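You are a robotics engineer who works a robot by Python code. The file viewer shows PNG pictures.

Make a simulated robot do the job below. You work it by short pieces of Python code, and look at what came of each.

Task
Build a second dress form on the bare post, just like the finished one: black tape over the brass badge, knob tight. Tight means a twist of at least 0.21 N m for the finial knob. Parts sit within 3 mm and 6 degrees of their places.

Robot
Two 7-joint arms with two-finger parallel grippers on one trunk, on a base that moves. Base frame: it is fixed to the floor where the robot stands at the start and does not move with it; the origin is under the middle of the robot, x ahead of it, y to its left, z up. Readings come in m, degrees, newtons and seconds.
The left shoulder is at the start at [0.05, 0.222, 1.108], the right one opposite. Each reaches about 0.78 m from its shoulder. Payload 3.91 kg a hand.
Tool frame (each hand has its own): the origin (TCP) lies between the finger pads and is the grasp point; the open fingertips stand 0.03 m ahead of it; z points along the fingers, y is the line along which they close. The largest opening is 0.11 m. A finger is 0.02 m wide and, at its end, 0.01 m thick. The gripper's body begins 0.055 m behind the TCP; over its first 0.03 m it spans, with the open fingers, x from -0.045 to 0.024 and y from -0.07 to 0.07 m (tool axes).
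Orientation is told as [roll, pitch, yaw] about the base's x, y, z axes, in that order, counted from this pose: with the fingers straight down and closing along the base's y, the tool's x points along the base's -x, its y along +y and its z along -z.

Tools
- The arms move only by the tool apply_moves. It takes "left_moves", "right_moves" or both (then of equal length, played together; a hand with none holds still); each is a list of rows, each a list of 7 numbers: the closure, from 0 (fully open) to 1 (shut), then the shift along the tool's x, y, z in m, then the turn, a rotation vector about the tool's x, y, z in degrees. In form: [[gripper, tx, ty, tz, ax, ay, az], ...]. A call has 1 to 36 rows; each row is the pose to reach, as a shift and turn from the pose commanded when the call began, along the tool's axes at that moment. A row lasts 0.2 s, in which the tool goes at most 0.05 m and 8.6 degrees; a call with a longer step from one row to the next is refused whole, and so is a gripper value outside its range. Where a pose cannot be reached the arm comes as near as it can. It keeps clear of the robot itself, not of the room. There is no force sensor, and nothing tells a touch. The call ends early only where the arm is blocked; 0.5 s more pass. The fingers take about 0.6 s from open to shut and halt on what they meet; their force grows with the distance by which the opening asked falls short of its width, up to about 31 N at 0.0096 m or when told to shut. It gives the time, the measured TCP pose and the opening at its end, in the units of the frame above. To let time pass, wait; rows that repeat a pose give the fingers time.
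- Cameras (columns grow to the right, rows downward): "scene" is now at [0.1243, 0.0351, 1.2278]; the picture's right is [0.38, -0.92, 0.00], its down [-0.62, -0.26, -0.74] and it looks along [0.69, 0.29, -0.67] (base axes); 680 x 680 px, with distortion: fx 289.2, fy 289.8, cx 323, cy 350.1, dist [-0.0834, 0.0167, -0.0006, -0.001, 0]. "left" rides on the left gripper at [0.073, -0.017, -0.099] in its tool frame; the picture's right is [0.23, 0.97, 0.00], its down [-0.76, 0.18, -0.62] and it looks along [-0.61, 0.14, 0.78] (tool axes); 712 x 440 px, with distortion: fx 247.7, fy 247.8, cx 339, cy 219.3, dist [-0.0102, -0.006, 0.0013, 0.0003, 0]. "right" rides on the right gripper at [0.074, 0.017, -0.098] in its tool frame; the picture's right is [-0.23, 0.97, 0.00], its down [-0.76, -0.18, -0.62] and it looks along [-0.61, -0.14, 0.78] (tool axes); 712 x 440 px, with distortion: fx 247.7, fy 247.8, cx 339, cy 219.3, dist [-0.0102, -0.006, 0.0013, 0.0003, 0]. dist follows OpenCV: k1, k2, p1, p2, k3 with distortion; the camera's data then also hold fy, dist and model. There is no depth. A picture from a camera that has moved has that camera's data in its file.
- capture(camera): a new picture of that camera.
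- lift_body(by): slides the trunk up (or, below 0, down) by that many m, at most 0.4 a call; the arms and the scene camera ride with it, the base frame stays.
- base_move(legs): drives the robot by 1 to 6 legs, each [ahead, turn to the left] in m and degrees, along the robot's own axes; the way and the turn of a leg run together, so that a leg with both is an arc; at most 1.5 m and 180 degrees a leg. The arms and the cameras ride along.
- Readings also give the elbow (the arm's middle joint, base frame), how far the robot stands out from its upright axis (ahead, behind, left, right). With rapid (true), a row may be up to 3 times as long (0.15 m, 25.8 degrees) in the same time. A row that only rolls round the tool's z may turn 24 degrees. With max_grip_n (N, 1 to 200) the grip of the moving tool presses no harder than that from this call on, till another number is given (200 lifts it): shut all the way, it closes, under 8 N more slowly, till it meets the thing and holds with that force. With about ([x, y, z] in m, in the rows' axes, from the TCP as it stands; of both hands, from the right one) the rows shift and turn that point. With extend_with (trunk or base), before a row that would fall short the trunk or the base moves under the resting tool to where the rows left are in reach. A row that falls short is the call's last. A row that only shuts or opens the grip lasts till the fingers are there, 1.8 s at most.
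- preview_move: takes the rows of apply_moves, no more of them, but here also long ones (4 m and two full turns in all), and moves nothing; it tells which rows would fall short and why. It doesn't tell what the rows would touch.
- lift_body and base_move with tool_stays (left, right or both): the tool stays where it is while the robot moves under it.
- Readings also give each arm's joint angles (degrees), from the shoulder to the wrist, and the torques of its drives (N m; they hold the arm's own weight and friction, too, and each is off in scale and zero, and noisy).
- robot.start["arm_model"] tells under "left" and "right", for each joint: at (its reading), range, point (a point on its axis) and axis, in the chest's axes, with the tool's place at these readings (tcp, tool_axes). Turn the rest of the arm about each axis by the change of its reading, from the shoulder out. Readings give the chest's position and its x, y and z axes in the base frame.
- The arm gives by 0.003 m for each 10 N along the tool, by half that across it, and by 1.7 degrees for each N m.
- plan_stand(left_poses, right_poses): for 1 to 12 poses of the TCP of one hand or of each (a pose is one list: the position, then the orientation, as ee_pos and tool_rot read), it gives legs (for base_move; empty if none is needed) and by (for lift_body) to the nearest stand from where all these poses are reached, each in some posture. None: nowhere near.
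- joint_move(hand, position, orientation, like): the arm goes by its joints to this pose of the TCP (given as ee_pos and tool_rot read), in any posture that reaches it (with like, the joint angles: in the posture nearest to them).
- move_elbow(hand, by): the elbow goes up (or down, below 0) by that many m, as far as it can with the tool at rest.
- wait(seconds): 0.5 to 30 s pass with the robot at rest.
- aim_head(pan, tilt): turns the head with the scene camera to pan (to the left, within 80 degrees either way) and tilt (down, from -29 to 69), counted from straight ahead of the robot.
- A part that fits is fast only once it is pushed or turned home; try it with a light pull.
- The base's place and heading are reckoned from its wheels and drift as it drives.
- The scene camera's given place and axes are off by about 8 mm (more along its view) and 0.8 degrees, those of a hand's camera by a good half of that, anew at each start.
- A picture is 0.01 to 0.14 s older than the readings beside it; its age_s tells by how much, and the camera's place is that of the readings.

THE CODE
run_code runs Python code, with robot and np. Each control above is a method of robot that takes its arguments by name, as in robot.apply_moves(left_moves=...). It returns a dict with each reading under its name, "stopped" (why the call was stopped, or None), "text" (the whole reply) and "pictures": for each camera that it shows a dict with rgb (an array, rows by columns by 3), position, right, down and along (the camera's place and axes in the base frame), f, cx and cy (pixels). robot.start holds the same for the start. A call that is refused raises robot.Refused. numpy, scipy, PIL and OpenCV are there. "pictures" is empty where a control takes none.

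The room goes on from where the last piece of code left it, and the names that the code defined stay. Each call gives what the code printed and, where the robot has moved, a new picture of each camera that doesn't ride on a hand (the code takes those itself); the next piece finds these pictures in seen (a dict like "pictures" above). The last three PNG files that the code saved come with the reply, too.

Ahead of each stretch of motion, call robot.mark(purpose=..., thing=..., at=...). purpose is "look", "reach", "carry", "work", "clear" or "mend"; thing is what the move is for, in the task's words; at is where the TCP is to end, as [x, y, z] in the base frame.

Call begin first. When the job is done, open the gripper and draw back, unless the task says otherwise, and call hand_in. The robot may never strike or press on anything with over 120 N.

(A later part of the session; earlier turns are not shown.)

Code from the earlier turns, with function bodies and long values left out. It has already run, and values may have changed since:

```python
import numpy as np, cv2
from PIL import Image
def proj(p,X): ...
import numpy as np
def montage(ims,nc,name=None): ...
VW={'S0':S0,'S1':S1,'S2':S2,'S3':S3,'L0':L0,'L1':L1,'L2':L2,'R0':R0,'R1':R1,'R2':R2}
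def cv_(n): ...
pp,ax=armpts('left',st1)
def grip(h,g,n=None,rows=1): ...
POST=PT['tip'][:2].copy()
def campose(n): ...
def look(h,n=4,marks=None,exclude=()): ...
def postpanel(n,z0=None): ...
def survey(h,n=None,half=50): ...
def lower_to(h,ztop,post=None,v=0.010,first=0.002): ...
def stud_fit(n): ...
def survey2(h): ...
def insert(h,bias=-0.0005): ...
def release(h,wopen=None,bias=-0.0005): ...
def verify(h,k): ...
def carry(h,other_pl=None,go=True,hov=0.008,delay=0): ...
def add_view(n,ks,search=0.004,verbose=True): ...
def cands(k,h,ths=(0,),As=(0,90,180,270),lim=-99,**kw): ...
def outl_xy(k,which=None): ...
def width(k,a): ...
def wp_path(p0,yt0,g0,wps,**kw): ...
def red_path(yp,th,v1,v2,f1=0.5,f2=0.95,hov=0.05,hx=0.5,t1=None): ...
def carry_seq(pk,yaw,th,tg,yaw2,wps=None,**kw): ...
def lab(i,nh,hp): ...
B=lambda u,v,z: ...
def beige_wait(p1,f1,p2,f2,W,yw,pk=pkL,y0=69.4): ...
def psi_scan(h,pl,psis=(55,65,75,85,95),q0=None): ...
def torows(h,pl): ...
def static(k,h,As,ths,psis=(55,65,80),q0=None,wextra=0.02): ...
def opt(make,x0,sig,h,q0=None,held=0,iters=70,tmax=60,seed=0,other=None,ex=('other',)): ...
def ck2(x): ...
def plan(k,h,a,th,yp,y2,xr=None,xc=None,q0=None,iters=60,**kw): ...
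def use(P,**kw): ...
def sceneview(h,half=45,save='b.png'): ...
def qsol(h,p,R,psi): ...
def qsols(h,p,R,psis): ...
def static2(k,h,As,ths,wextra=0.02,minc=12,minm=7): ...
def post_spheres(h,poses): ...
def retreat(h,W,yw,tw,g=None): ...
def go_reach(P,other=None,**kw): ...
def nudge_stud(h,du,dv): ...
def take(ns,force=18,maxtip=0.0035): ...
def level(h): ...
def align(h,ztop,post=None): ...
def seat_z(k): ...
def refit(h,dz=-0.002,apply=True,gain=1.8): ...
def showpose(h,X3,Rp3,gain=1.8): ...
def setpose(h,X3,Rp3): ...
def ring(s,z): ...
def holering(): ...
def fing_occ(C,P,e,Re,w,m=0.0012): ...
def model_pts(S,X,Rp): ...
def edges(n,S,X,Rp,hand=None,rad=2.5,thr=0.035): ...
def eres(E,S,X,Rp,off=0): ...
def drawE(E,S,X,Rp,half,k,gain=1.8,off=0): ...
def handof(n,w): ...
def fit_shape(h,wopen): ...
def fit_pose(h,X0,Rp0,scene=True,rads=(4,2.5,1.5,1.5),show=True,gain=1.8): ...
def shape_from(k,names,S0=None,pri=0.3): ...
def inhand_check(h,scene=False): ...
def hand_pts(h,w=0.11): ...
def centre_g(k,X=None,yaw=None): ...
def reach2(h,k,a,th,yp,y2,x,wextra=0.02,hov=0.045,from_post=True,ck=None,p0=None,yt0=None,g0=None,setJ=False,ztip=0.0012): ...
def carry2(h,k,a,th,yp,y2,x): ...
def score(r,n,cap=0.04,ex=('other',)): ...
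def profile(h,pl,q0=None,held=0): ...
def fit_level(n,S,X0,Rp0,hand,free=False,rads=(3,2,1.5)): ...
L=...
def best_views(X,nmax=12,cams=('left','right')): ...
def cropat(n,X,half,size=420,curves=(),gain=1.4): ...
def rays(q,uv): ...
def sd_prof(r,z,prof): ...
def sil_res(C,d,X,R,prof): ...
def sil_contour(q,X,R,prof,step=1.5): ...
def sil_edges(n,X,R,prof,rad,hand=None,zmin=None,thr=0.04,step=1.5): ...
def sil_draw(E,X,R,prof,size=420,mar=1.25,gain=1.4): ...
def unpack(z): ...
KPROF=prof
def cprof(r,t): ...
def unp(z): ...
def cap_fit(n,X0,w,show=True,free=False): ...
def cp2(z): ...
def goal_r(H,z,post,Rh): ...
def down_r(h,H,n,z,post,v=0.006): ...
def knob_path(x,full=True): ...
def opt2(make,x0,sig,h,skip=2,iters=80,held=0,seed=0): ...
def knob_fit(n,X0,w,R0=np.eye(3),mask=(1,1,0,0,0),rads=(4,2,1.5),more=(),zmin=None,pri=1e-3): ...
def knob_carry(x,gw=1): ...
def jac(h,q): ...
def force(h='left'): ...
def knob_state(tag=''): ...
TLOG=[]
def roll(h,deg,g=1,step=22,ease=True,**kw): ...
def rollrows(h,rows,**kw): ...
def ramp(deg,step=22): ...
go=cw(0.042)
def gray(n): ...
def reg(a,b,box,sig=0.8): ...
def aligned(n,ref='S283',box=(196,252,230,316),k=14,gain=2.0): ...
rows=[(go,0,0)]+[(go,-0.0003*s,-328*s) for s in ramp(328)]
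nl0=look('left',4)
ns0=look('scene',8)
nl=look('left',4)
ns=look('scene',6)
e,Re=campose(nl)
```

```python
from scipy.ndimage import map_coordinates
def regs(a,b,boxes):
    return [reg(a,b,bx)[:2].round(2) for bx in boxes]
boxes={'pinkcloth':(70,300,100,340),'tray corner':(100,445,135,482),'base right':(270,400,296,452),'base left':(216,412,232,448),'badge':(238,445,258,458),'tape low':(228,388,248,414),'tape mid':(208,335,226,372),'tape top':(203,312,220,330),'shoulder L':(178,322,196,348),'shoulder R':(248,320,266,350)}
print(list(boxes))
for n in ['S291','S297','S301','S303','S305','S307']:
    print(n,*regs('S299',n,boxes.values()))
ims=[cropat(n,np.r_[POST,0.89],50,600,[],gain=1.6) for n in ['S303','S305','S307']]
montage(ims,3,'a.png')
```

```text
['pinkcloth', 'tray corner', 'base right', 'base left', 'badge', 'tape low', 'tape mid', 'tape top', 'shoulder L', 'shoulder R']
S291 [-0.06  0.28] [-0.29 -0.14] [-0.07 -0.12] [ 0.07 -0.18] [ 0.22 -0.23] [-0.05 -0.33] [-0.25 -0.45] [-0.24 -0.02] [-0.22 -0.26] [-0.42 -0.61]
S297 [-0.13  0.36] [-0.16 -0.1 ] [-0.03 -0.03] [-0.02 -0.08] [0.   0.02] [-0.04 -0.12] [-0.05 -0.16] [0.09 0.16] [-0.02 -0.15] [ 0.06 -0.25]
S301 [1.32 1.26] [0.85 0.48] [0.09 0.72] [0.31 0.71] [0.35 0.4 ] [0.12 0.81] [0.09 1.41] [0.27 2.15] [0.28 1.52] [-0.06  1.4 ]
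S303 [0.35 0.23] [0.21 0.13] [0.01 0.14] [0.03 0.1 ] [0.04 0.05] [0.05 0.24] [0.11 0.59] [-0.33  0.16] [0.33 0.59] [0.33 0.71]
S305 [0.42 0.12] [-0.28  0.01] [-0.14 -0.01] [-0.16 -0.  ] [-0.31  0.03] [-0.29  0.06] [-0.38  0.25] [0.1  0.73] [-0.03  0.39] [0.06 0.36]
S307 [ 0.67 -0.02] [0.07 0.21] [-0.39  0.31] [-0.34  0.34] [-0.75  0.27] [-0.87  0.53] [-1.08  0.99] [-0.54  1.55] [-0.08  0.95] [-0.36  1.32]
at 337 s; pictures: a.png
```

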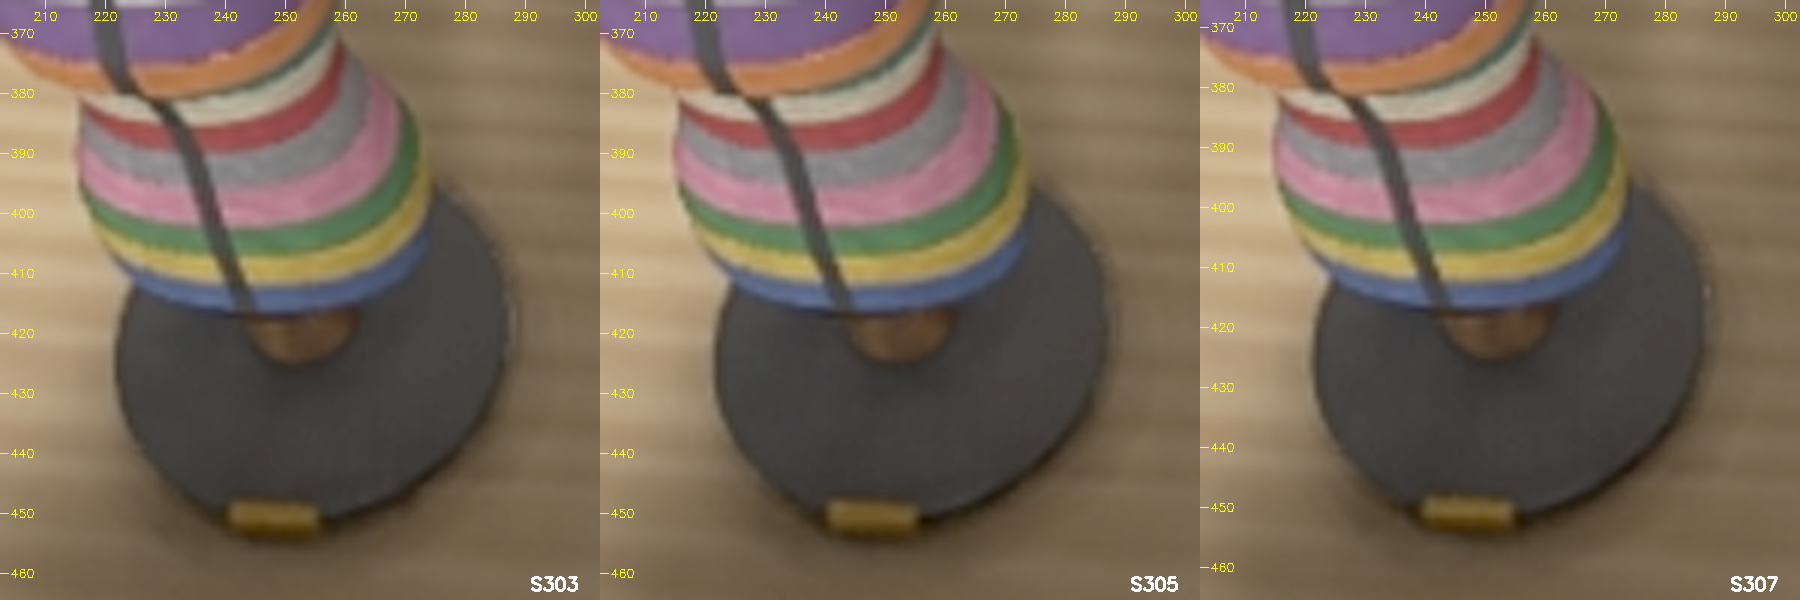

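```python
robot.mark(purpose='work',thing='finial knob: tighten',at=[0.4873,0.3531,1.1827])
r=rollrows('left',[(1,0.0025,0),(1,0.0025,8),(1,0.0025,15)],max_grip_n=31)
print(TLOG[-3:]);force()
nl=look('left',4);ns=look('scene',8);e,Re=campose(nl);print(e.round(4))
print(list(boxes))
for n in ['S305','S307',ns]:
    print(n,*regs('S299',n,boxes.values()))
montage([cropat(nl,np.r_[POST,1.165],45,700,[],gain=1.8),cropat(ns,np.r_[POST,1.05],110,700,[],gain=1.4)],2,'a.png')
```

```text
left t 337.9 p [0.4871 0.3538 1.1843] rpy [0.1, -0.3, -41.6] w 0.0258 err mm [-0.2  0.7  1.6] deg [-0.3 -0.4  0.4] 
   q [118.4, 30.2, -96.2, 107.7, 115.7, -90.5, 3.2] tq [8.3, -1.1, 3.95, -0.93, 0.08, 0.11, -0.27] elb [0.2686, 0.5405, 1.3627] chest [0.2099, 0.0915, 1.2369] stop None
[(-12, 1, -0.12, -0.1, 1.1863), (-27, 1, -0.17, -0.3, 1.1864), (-42, 1, -0.27, -0.4, 1.1843)]
hand pushes with (N) [-1.  -1.  -3.6] twist -0.25 dtq [-0.68 -1.98 -0.8   2.16  0.12 -0.06 -0.24]
L308 no marks
S309 no marks
[0.4867 0.3532 1.185 ]
['pinkcloth', 'tray corner', 'base right', 'base left', 'badge', 'tape low', 'tape mid', 'tape top', 'shoulder L', 'shoulder R']
S305 [0.42 0.12] [-0.28  0.01] [-0.14 -0.01] [-0.16 -0.  ] [-0.31  0.03] [-0.29  0.06] [-0.38  0.25] [0.1  0.73] [-0.03  0.39] [0.06 0.36]
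S307 [ 0.67 -0.02] [0.07 0.21] [-0.39  0.31] [-0.34  0.34] [-0.75  0.27] [-0.87  0.53] [-1.08  0.99] [-0.54  1.55] [-0.08  0.95] [-0.36  1.32]
S309 [1.24 0.14] [-0.11 -0.07] [-0.41  0.19] [-0.34 -0.03] [-0.87  0.18] [-0.87  0.14] [-1.02  0.5 ] [-0.48  0.77] [-0.05  0.32] [-0.3   0.97]
at 338 s; pictures: scene, a.png
```

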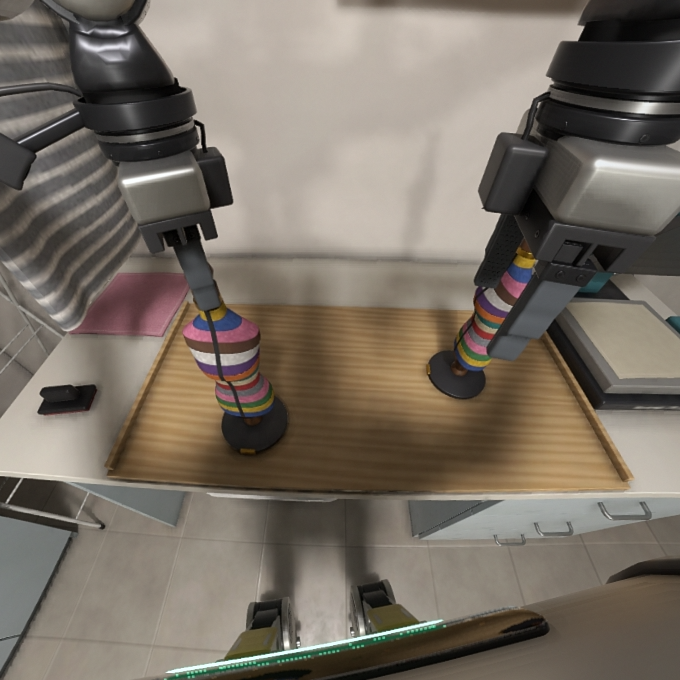

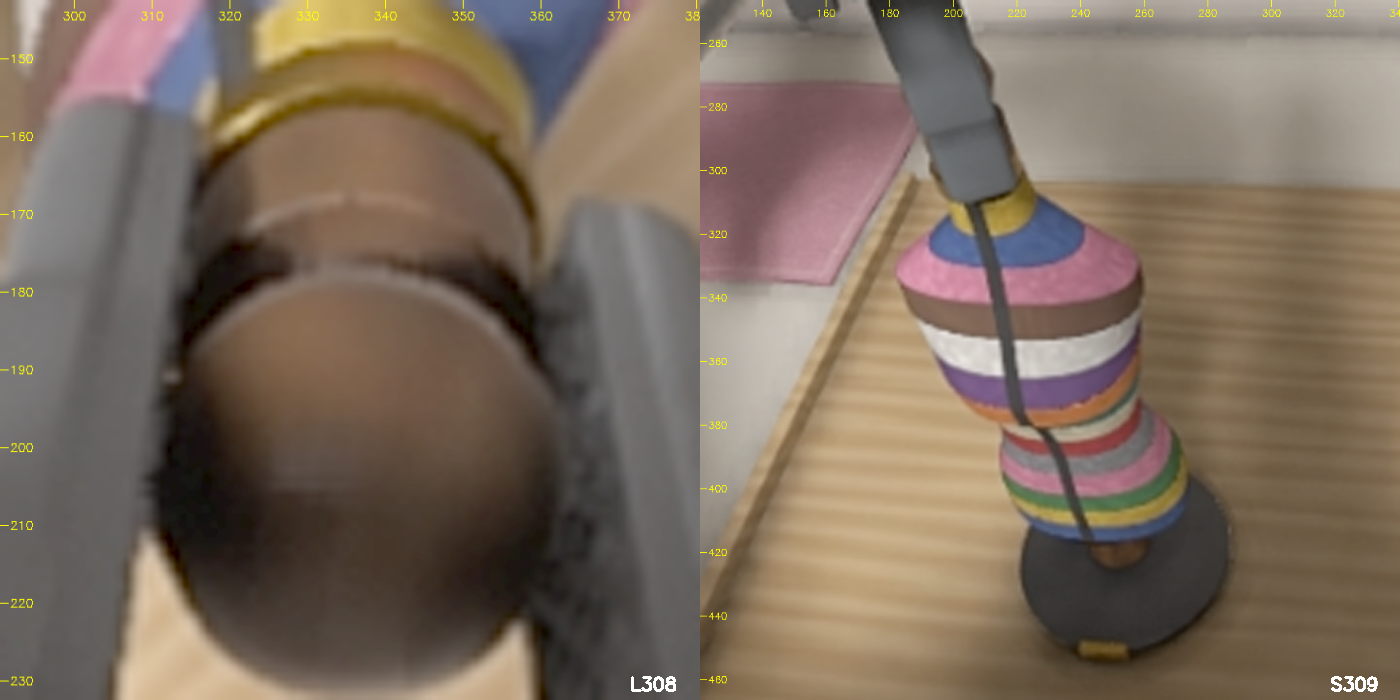

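```python
def unwrap(n,dz,dx=0.9,dy=0.4):
    q=cv_(n);e,Re=campose(n);im=gray(n)
    zs=np.r_[np.linspace(0.002,0.0135,24),np.linspace(0.030,0.0415,60)];rs=np.interp(zs,KPROF[:,1],KPROF[:,0]);th=np.radians(np.arange(-120,100,0.5))
    P=np.array([[e+Re@np.array([dx*1e-3+r*np.cos(t),dy*1e-3+r*np.sin(t),dz*1e-3-z]) for t in th] for z,r in zip(zs,rs)]).reshape(-1,3)
    uv=proj(q,P).reshape(len(zs),len(th),2).astype(np.float32);return cv2.remap(im,uv[...,0],uv[...,1],cv2.INTER_CUBIC)
out=[]
for n in ['L302','L304','L306','L308']:
    X,R,_=knob_fit(n,np.r_[POST,1.153],VW[n]['st']['left_gripper_width'],np.eye(3),mask=(1,1,1,0,0),pri=0.1,rads=(2,1.5),zmin=0.02)
    e,Re=campose(n);t=Re.T@(X-e)*1e3
    U=unwrap(n,t[2],t[0],t[1]);lin=(U/255)**2.2;ch=lin[...,0]-lin[...,2];chs=cv2.GaussianBlur(ch,(0,0),2);lg=np.log(np.maximum(chs,1e-4));hp=lg-cv2.GaussianBlur(lg,(0,0),sigmaX=30,sigmaY=2)
    a=(np.clip(U/255,0,1)**(1/1.8)*255).astype(np.uint8);b=np.repeat(np.clip(128+hp*500,0,255).astype(np.uint8)[...,None],3,2)
    out.append(cv2.resize(np.hstack([a,b]),None,fx=1.8,fy=3))
Image.fromarray(np.vstack(out)).save('a.png')
```

```text
L302 knob [0.4867 0.3525 1.1537] shift [-0.68 -0.33  0.71] tilt [0. 0.] other views [] in tool [ 1.1  1.2 33. ] pts [77] med 0.07
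L304 knob [0.4866 0.3529 1.1523] shift [-0.71  0.08 -0.72] tilt [0. 0.] other views [] in tool [ 0.9 -0.1 33.7] pts [34] med 0.18
L306 knob [0.4888 0.3527 1.15  ] shift [ 1.45 -0.22 -3.  ] tilt [0. 0.] other views [] in tool [-2.4  0.6 36.1] pts [34] med 0.09
L308 knob [0.4881 0.3527 1.1513] shift [ 0.75 -0.18 -1.66] tilt [0. 0.] other views [] in tool [-1.3  0.4 33.6] pts [32] med 0.04
at 338 s; pictures: a.png
```

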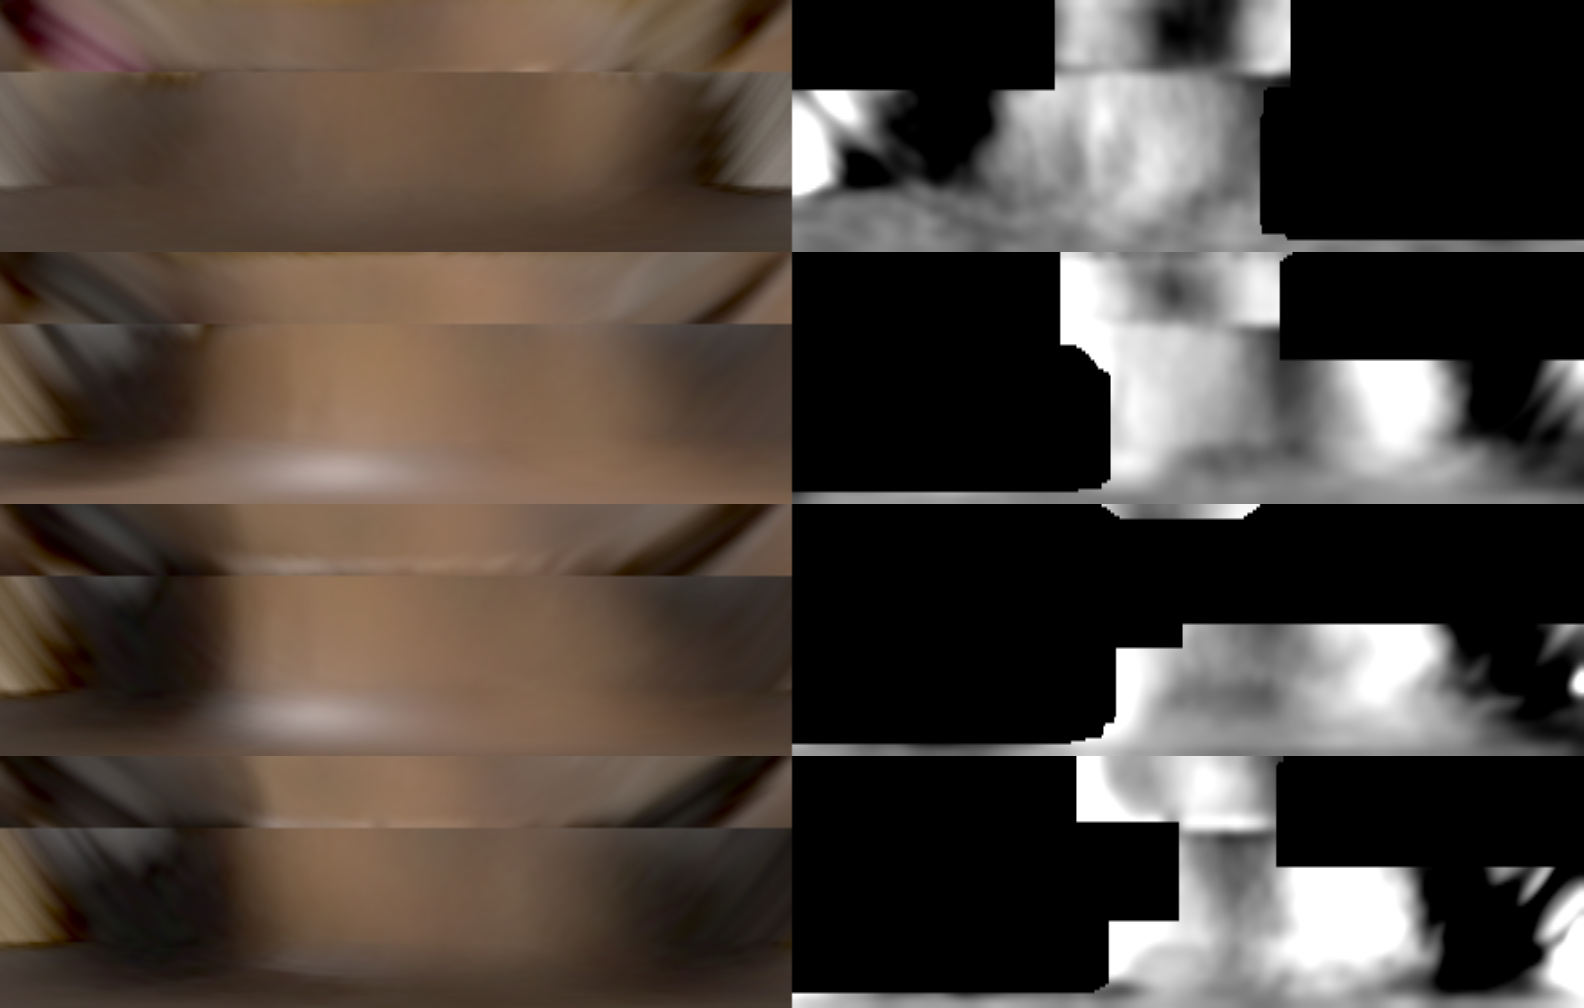

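```python
robot.mark(purpose='work',thing='finial knob: tighten',at=[0.4873,0.3531,1.1839])
r=rollrows('left',[(1,-0.0012,4),(1,-0.0012,10),(1,-0.0012,16)],max_grip_n=200)
print(TLOG[-4:]);force()
nl=look('left',6);ns=look('scene',8);e,Re=campose(nl);print(e.round(4))
print(list(boxes))
for n in ['S307','S309',ns]:
    print(n,*regs('S299',n,boxes.values()))
montage([cropat(nl,np.r_[POST,1.165],45,700,[],gain=1.8),cropat(ns,np.r_[POST,1.05],110,700,[],gain=1.4)],2,'a.png')
out=[]
for n,dz in [('L302',33.2),('L304',33.4),('L306',33.4),('L308',31.6),(nl,31.6)]:
    U=unwrap(n,dz,0.9,1.2 if n=='L302' else 0.4)[:,80:380]
    a=(np.clip(U/255,0,1)**(1/1.5)*300).clip(0,255).astype(np.uint8);g=cv2.GaussianBlur(np.log(U[...,0]+3)-np.log(U[...,2]+3),(0,0),1.5);b=np.repeat(np.clip(128+(g-np.median(g[:,100:200]))*700,0,255).astype(np.uint8)[...,None],3,2)
    out.append(cv2.resize(np.hstack([a,b]),None,fx=2.5,fy=2.5))
Image.fromarray(np.vstack(out)).save('b.png')
```

```text
left t 338.9 p [0.4885 0.3561 1.1837] rpy [0.0, 0.1, -57.4] w 0.0258 err mm [ 1.2  3.  -0.2] deg [-0.09 -0.06  0.6 ] 
   q [116.2, 30.3, -93.8, 107.2, 114.3, -92.5, -12.2] tq [9.0, -0.86, 5.37, -1.71, -0.19, 0.15, -0.29] elb [0.2705, 0.5467, 1.3539] chest [0.2101, 0.0917, 1.237] stop None
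[(-12, 1, -0.12, -0.1, 1.1863), (-27, 1, -0.17, -0.3, 1.1864), (-42, 1, -0.27, -0.4, 1.1843), (-58, 1, -0.29, -0.6, 1.1837)]
hand pushes with (N) [ 0.3 -0.5  0.2] twist -0.28 dtq [ 0.02 -1.74  0.62  1.38 -0.15 -0.02 -0.26]
L310 no marks
S311 no marks
[0.4883 0.3551 1.1844]
['pinkcloth', 'tray corner', 'base right', 'base left', 'badge', 'tape low', 'tape mid', 'tape top', 'shoulder L', 'shoulder R']
S307 [ 0.67 -0.02] [0.07 0.21] [-0.39  0.31] [-0.34  0.34] [-0.75  0.27] [-0.87  0.53] [-1.08  0.99] [-0.54  1.55] [-0.08  0.95] [-0.36  1.32]
S309 [1.24 0.14] [-0.11 -0.07] [-0.41  0.19] [-0.34 -0.03] [-0.87  0.18] [-0.87  0.14] [-1.02  0.5 ] [-0.48  0.77] [-0.05  0.32] [-0.3   0.97]
S311 [0.99 0.15] [-0.22 -0.  ] [-1.18 -0.3 ] [-1.15 -0.66] [-6.   -1.36] [-4.61 -0.52] [-6.   -1.27] [-4.14 -1.25] [ 0.75 -3.76] [-2.74  2.89]
at 339 s; pictures: scene, a.png, b.png
```

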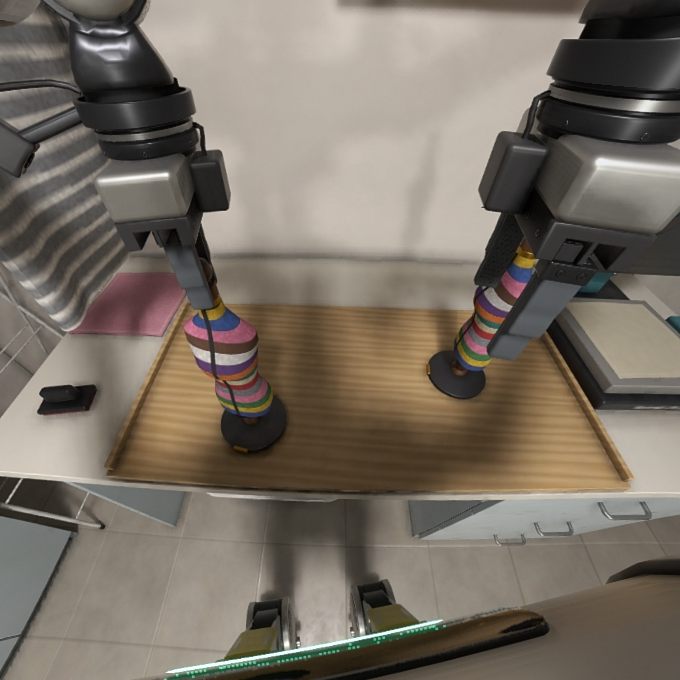

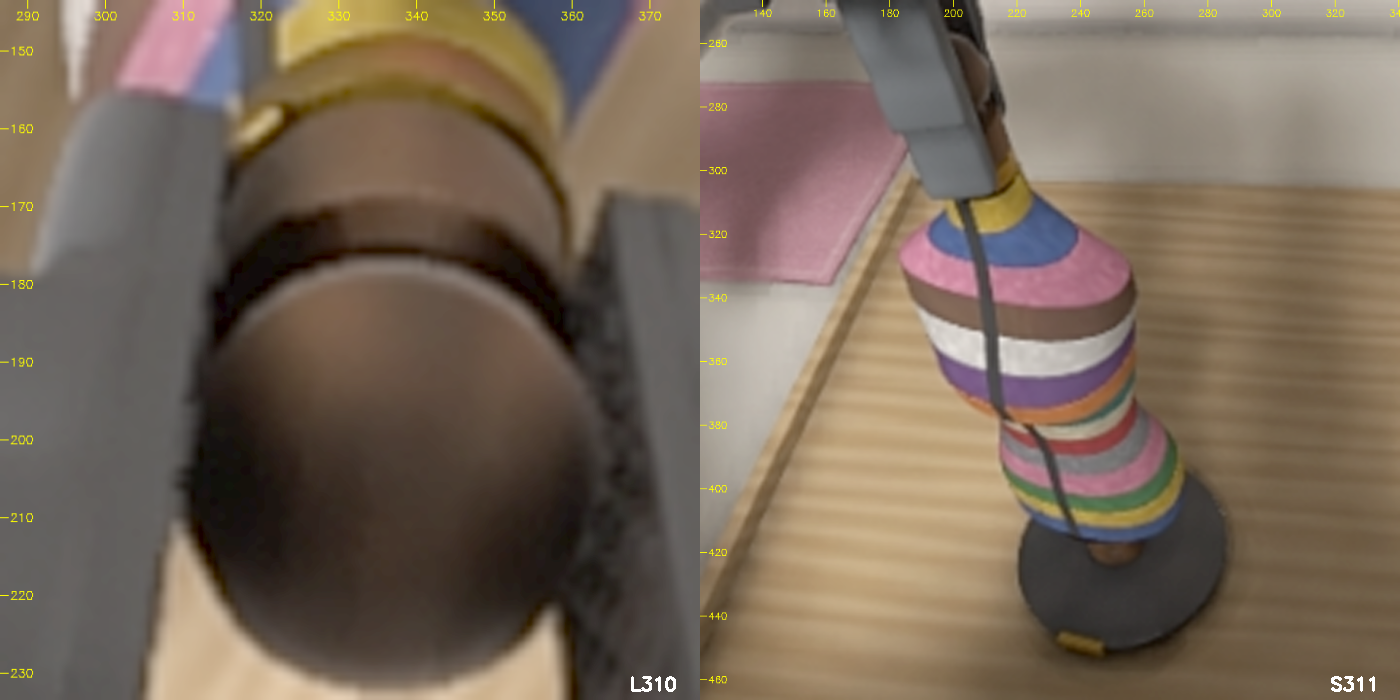

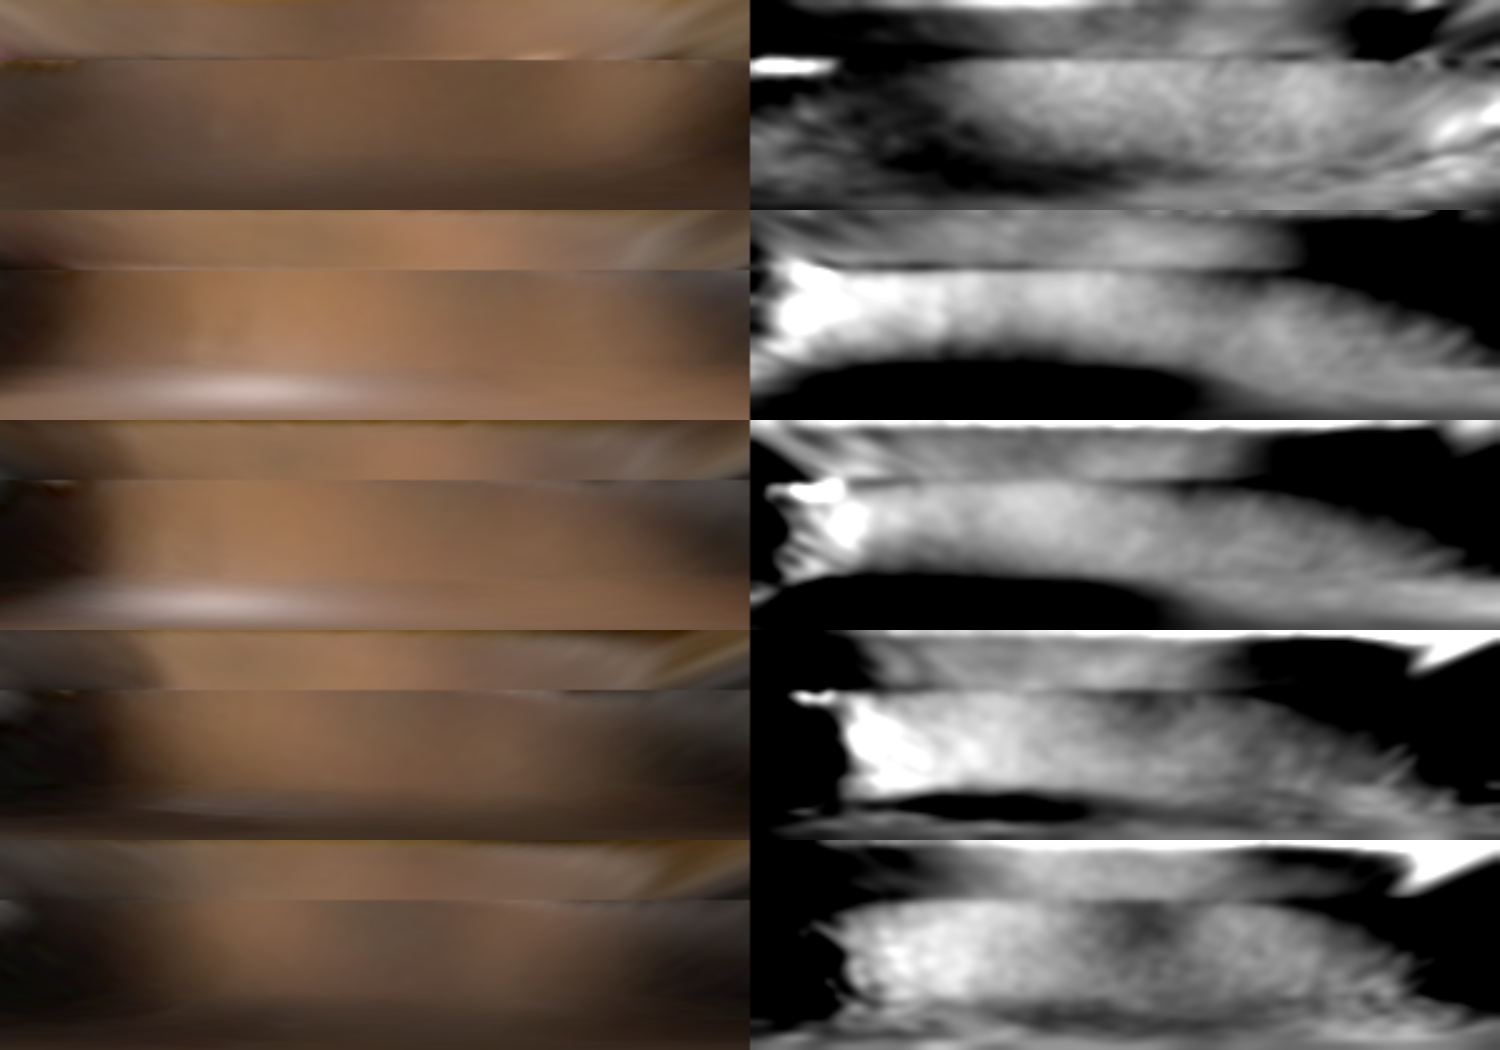

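```python
robot.mark(purpose='work',thing='finial knob: tighten, bearing down to hold the stand',at=[0.4873,0.3531,1.1809])
r=rollrows('left',[(1,0.003,0),(1,0.003,0),(1,0.003,4),(1,0.003,8)])
print(TLOG[-4:]);force()
nl=look('left',6);ns=look('scene',8);e,Re=campose(nl);print(e.round(4))
boxes2={'pinkcloth':(70,300,100,340),'tray corner':(100,445,135,482),'base right':(270,400,296,452),'base left':(215,412,229,442),'badge':(231,443,251,457),'tape low':(224,388,244,414),'tape mid':(202,335,220,372),'tape top':(199,312,216,330)}
print(list(boxes2));print(ns,*regs('S311',ns,boxes2.values()))
montage([cropat(nl,np.r_[POST,1.165],45,700,[],gain=1.8),cropat(ns,np.r_[POST,1.05],110,700,[],gain=1.4)],2,'a.png')
```

```text
left t 339.9 p [0.4878 0.3541 1.1833] rpy [0.3, -0.1, -65.3] w 0.0259 err mm [0.5 1.  2.4] deg [-0.14 -0.43  0.7 ] 
   q [115.1, 30.5, -92.5, 107.6, 113.4, -93.1, -19.4] tq [7.36, -0.51, 4.16, 0.04, 0.36, 0.0, -0.15] elb [0.2713, 0.5492, 1.347] chest [0.2104, 0.0916, 1.237] stop None
[(-27, 1, -0.17, -0.3, 1.1864), (-42, 1, -0.27, -0.4, 1.1843), (-58, 1, -0.29, -0.6, 1.1837), (-66, 1, -0.15, -0.7, 1.1833)]
hand pushes with (N) [-2.6 -1.8 -4.2] twist -0.14 dtq [-1.62 -1.39 -0.59  3.13  0.4  -0.17 -0.12]
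L312 no marks
S313 no marks
[0.4879 0.354  1.1838]
['pinkcloth', 'tray corner', 'base right', 'base left', 'badge', 'tape low', 'tape mid', 'tape top']
S313 [0.03 0.02] [0.02 0.01] [0.38 0.06] [0.4  0.08] [-0.23 -0.1 ] [ 0.17 -0.01] [ 0.22 -0.01] [0.52 0.19]
at 340 s; pictures: scene, a.png
```

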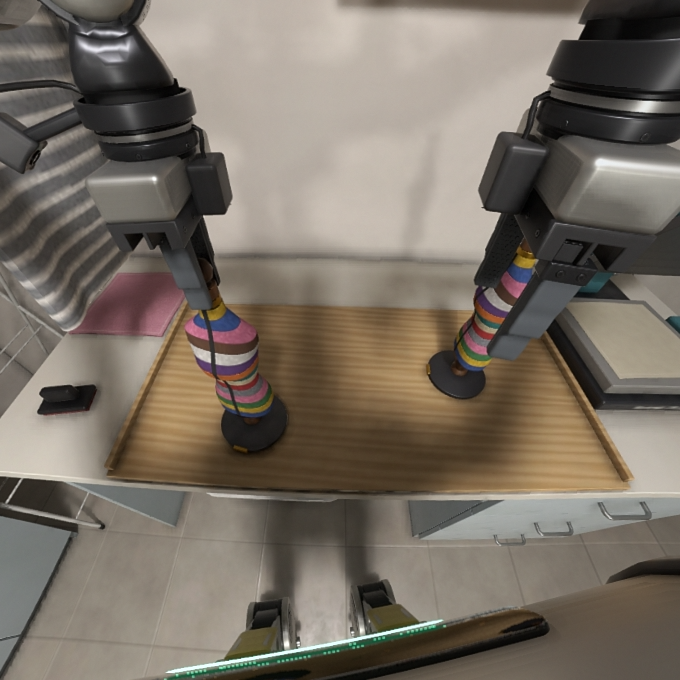

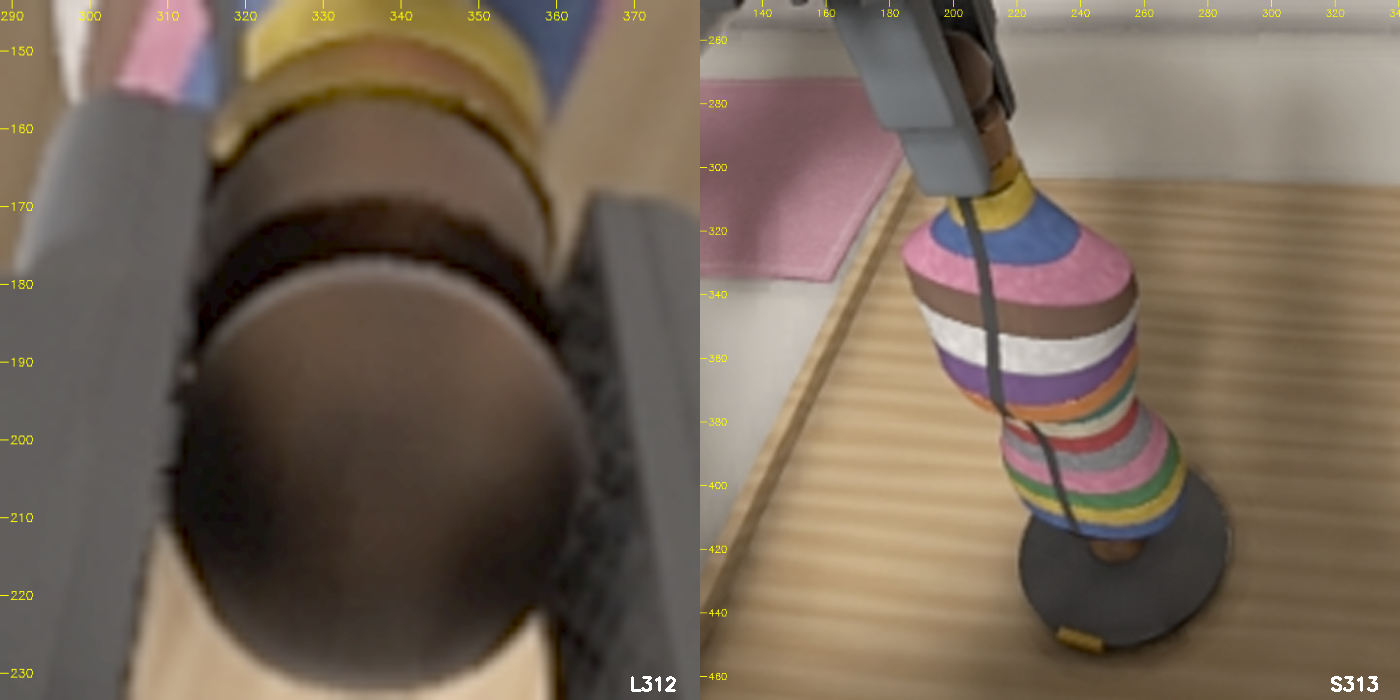

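```python
import matplotlib
matplotlib.use('Agg')
import matplotlib.pyplot as plt
from scipy.ndimage import gaussian_filter1d, gaussian_filter
fig,ax=plt.subplots(1,1,figsize=(14,12));out=[];PR={}
L=[('L298',32.4,0.2),('L300',32.4,0.4),('L302',33.2,1.2),('L304',33.4,0.4),('L306',33.4,0.4),('L308',31.6,0.4),('L310',31.6,0.4),('L312',31.4,0.4)]
for i,(n,dz,dy) in enumerate(L):
    U=unwrap(n,dz,0.9,dy);g=np.log(U[...,0]+U[...,1]+8);hp=gaussian_filter(g,(1.5,1.5))-gaussian_filter(g,(1.5,8))
    p=hp[28:62].mean(0);p=p-gaussian_filter1d(p,8);PR[n]=p;th=np.arange(-120,100,0.5)
    ax.plot(th,np.clip(p,-0.01,0.01)*60-i,label=n);ax.text(-78,-i+0.3,n)
    hp=hp-gaussian_filter1d(hp,8,axis=1);out.append(cv2.resize(np.clip(128+hp[:,80:380]*9000,0,255).astype(np.uint8),None,fx=4,fy=1.6))
ax.set_xlim(-80,60);ax.grid();plt.tight_layout();plt.savefig('a.png',dpi=80)
Image.fromarray(np.vstack(out)).save('b.png')
```

```text
Traceback (most recent call last):
  File "code223", line 1, in <module>
    import matplotlib
ModuleNotFoundError: No module named 'matplotlib'
at 340 s; pictures: none, as the robot has not moved
```

```python
from scipy.ndimage import gaussian_filter1d, gaussian_filter
out=[];PR={}
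L=[('L298',32.4,0.2),('L300',32.4,0.4),('L302',33.2,1.2),('L304',33.4,0.4),('L306',33.4,0.4),('L308',31.6,0.4),('L310',31.6,0.4),('L312',31.4,0.4)]
for i,(n,dz,dy) in enumerate(L):
    U=unwrap(n,dz,0.9,dy);g=np.log(U[...,0]+U[...,1]+8);hp=gaussian_filter(g,(2,1.5))-gaussian_filter(g,(2,8))
    hp=hp-gaussian_filter1d(hp,8,axis=1);p=hp[28:62].mean(0);PR[n]=p
    im=cv2.cvtColor(cv2.resize(np.clip(128+hp[:,80:380]*12000,0,255).astype(np.uint8),None,fx=4,fy=1.8),cv2.COLOR_GRAY2RGB)
    cv2.polylines(im,[np.c_[np.arange(300)*4,110-np.clip(p[80:380],-.006,.006)*6000].astype(np.int32)],False,(255,0,0),1);cv2.putText(im,n,(5,20),0,0.6,(255,255,0),2);out.append(im)
Image.fromarray(np.vstack(out)).save('b.png')
def xc(a,b):
    A=PR[a][170:310];return [(round(s*0.5,1),round(float(np.corrcoef(A,PR[b][170+s:310+s])[0,1]),2)) for s in range(-40,41)]
for a,b in [('L298','L300'),('L302','L304'),('L304','L306'),('L306','L308'),('L308','L310'),('L310','L312'),('L304','L312')]:
    print(a,b,sorted(xc(a,b),key=lambda t:-t[1])[:4])
```

```text
L298 L300 [(2.0, 0.83), (1.5, 0.79), (2.5, 0.78), (1.0, 0.69)]
L302 L304 [(-5.0, 0.79), (-4.5, 0.78), (-5.5, 0.75), (-4.0, 0.73)]
L304 L306 [(-6.5, 0.85), (-6.0, 0.85), (-7.0, 0.8), (-5.5, 0.8)]
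L306 L308 [(-9.0, 0.76), (-8.5, 0.76), (-8.0, 0.71), (-9.5, 0.7)]
L308 L310 [(-1.0, 0.62), (-0.5, 0.61), (-1.5, 0.6), (0.0, 0.58)]
L310 L312 [(20.0, 0.47), (19.5, 0.46), (19.0, 0.41), (0.5, 0.38)]
L304 L312 [(-20.0, 0.35), (14.0, 0.31), (13.5, 0.3), (14.5, 0.29)]
at 340 s; pictures: b.png
```

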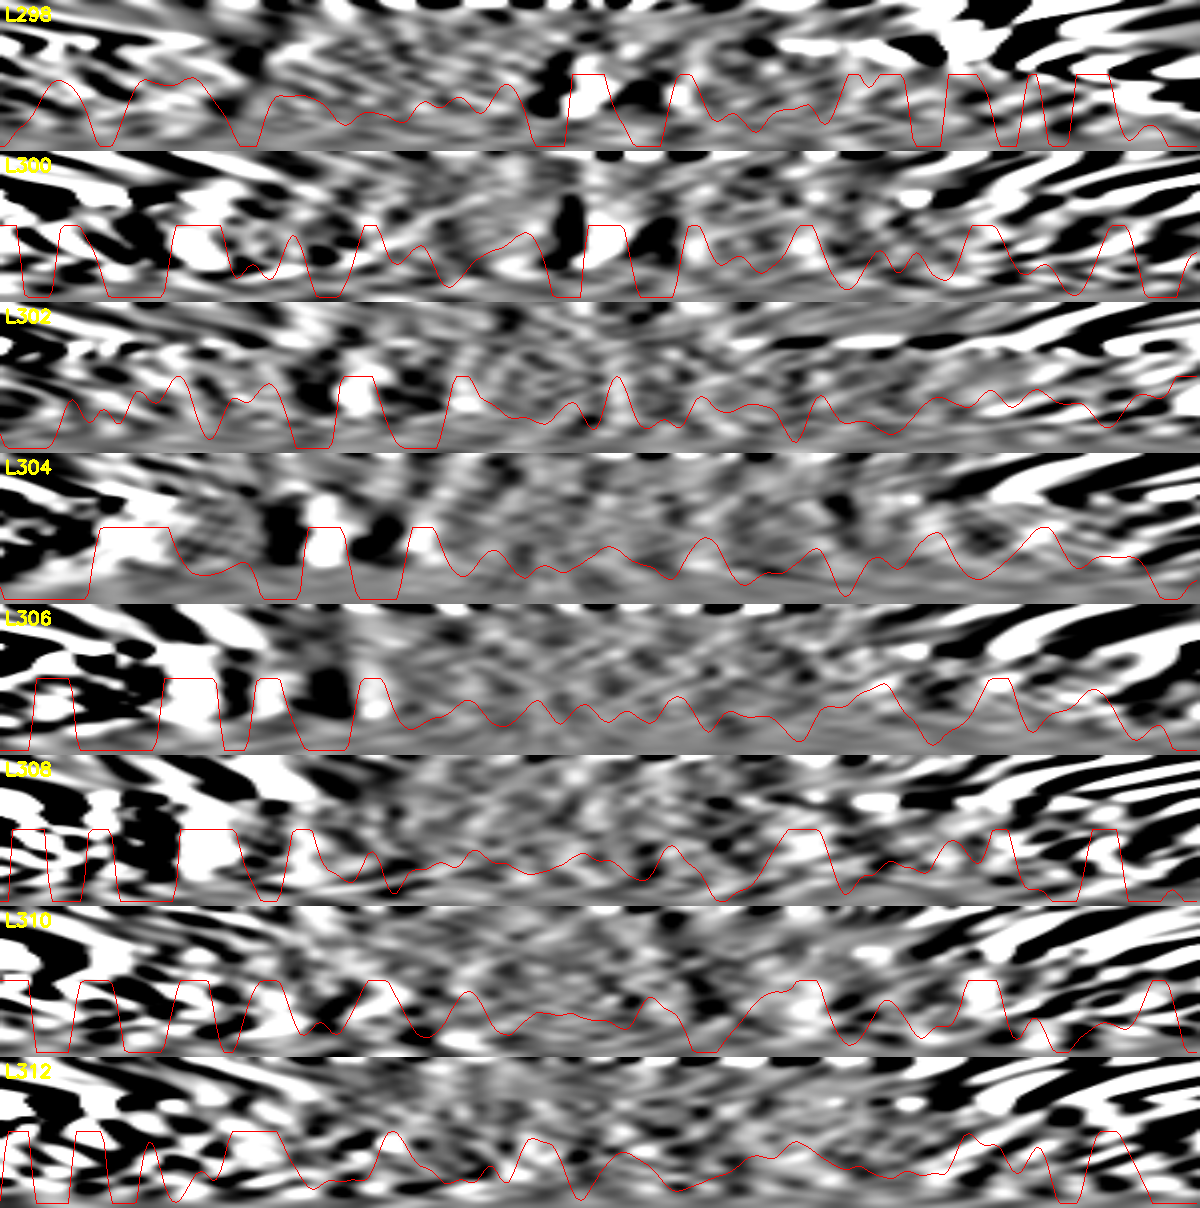

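```python
robot.mark(purpose='work',thing='finial knob: confirm that it is tight',at=[0.4873,0.3531,1.1815])
r=rollrows('left',[(1,-0.0006,3),(1,-0.0006,6)])
print(TLOG[-5:]);force()
nl=look('left',8);ns=look('scene',8);e,Re=campose(nl);print(e.round(4))
print(list(boxes2));print(ns,*regs('S311',ns,boxes2.values()))
montage([cropat(nl,np.r_[POST,1.165],45,700,[],gain=1.8),cropat(ns,np.r_[POST,1.05],110,700,[],gain=1.4)],2,'a.png')
```

```text
left t 340.8 p [0.4874 0.3528 1.1837] rpy [0.3, 0.1, -71.7] w 0.0259 err mm [ 0.1 -0.3  2.2] deg [ 0.01 -0.37  0.3 ] 
   q [115.0, 30.3, -92.4, 107.6, 113.4, -93.3, -25.6] tq [8.31, -1.07, 4.41, -0.41, 0.66, -0.01, -0.1] elb [0.2769, 0.5443, 1.3522] chest [0.2098, 0.0919, 1.2385] stop None
[(-27, 1, -0.17, -0.3, 1.1864), (-42, 1, -0.27, -0.4, 1.1843), (-58, 1, -0.29, -0.6, 1.1837), (-66, 1, -0.15, -0.7, 1.1833), (-72, 1, -0.1, -0.3, 1.1837)]
hand pushes with (N) [-3.6 -2.7 -2.3] twist -0.08 dtq [-0.67 -1.95 -0.34  2.68  0.7  -0.18 -0.07]
L314 no marks
S315 no marks
[0.4873 0.3532 1.1847]
['pinkcloth', 'tray corner', 'base right', 'base left', 'badge', 'tape low', 'tape mid', 'tape top']
S315 [-0.12  0.08] [-0.01  0.13] [0.84 0.25] [0.76 0.21] [-0.14 -0.08] [0.44 0.22] [0.41 0.25] [0.77 0.54]
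at 341 s; pictures: scene, a.png
```

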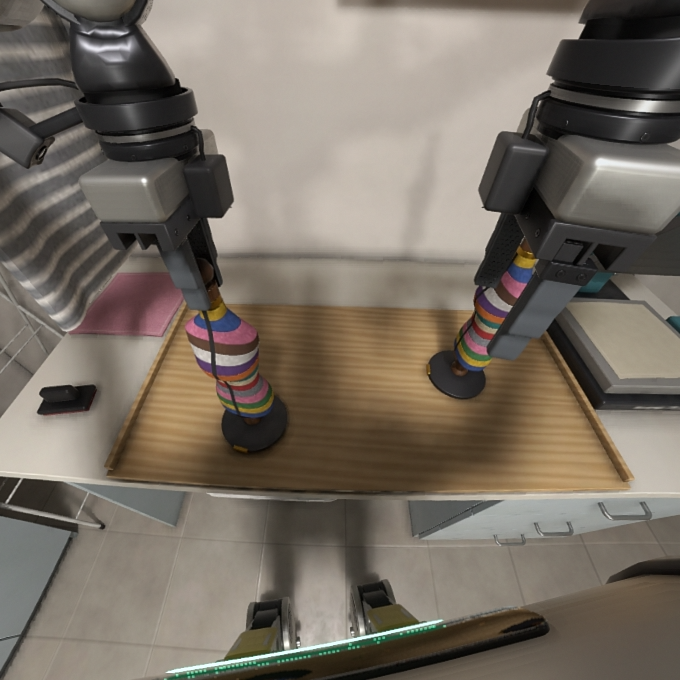

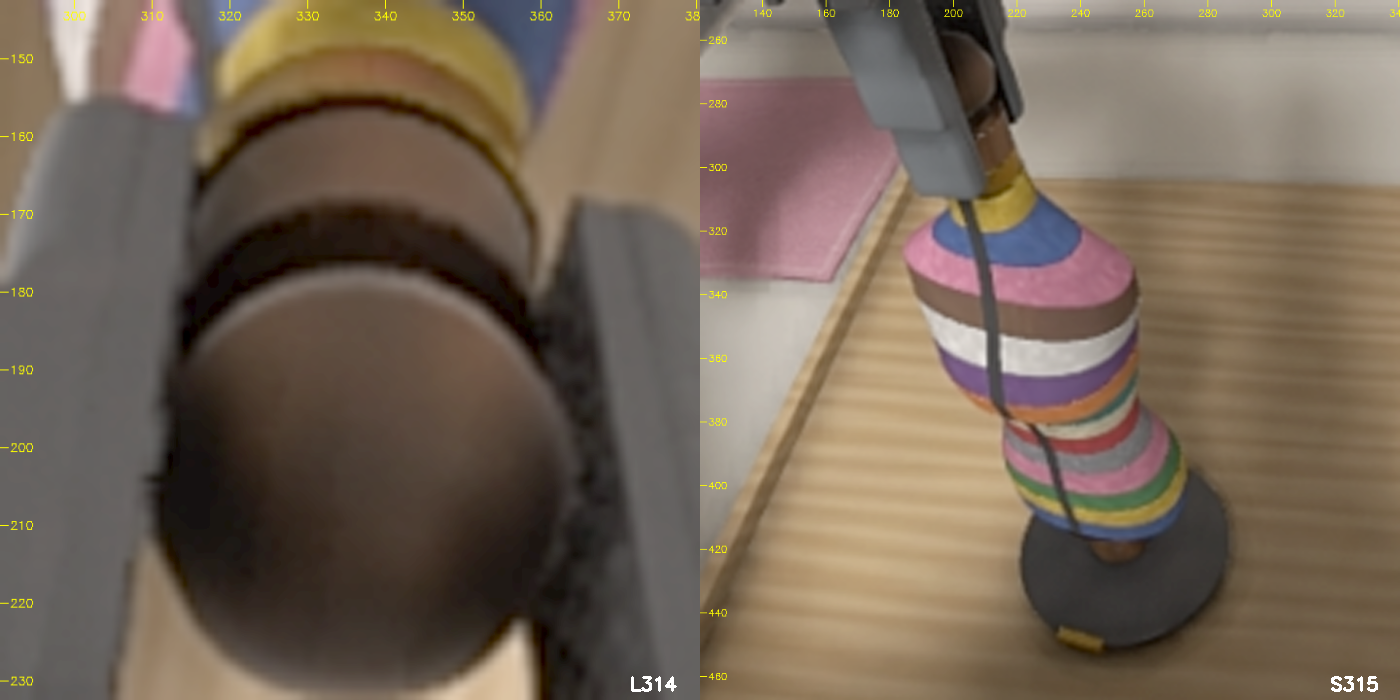

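```python
nl2=look('left',40)
def unwrap2(n,dz,dx=0.9,dy=0.4,zs=np.linspace(0.0305,0.0405,50)):
    q=cv_(n);e,Re=campose(n);im=gray(n);rs=np.interp(zs,KPROF[:,1],KPROF[:,0]);th=np.radians(np.arange(-180,180,0.5))
    T,Z=np.meshgrid(th,zs);Rr=rs[:,None]*np.ones_like(T);Pt=np.stack([dx*1e-3+Rr*np.cos(T),dy*1e-3+Rr*np.sin(T),dz*1e-3-Z],-1).reshape(-1,3)
    uv=proj(q,e+Pt@Re.T).reshape(len(zs),len(th),2).astype(np.float32);return cv2.remap(im,uv[...,0],uv[...,1],cv2.INTER_CUBIC)
print(VW[nl2]['rgb'].dtype)
ims=[]
for n in ['L304','L306','L308','L310','L312','L314',nl2,'L302']:
    g=np.log(gray(n)[165:240,300:375,:2].sum(-1)+10);hp=gaussian_filter(g,0.7)-gaussian_filter(g,2.0);hp=hp-gaussian_filter(hp,2.5)
    im=cv2.cvtColor(cv2.resize(np.clip(128+hp*6000,0,255).astype(np.uint8),None,fx=6,fy=6,interpolation=cv2.INTER_CUBIC),cv2.COLOR_GRAY2RGB);cv2.putText(im,n,(5,20),0,0.7,(255,0,0),2);ims.append(im)
montage(ims,4,'a.png')
```

```text
L316 no marks
uint8
at 341 s; pictures: a.png
```

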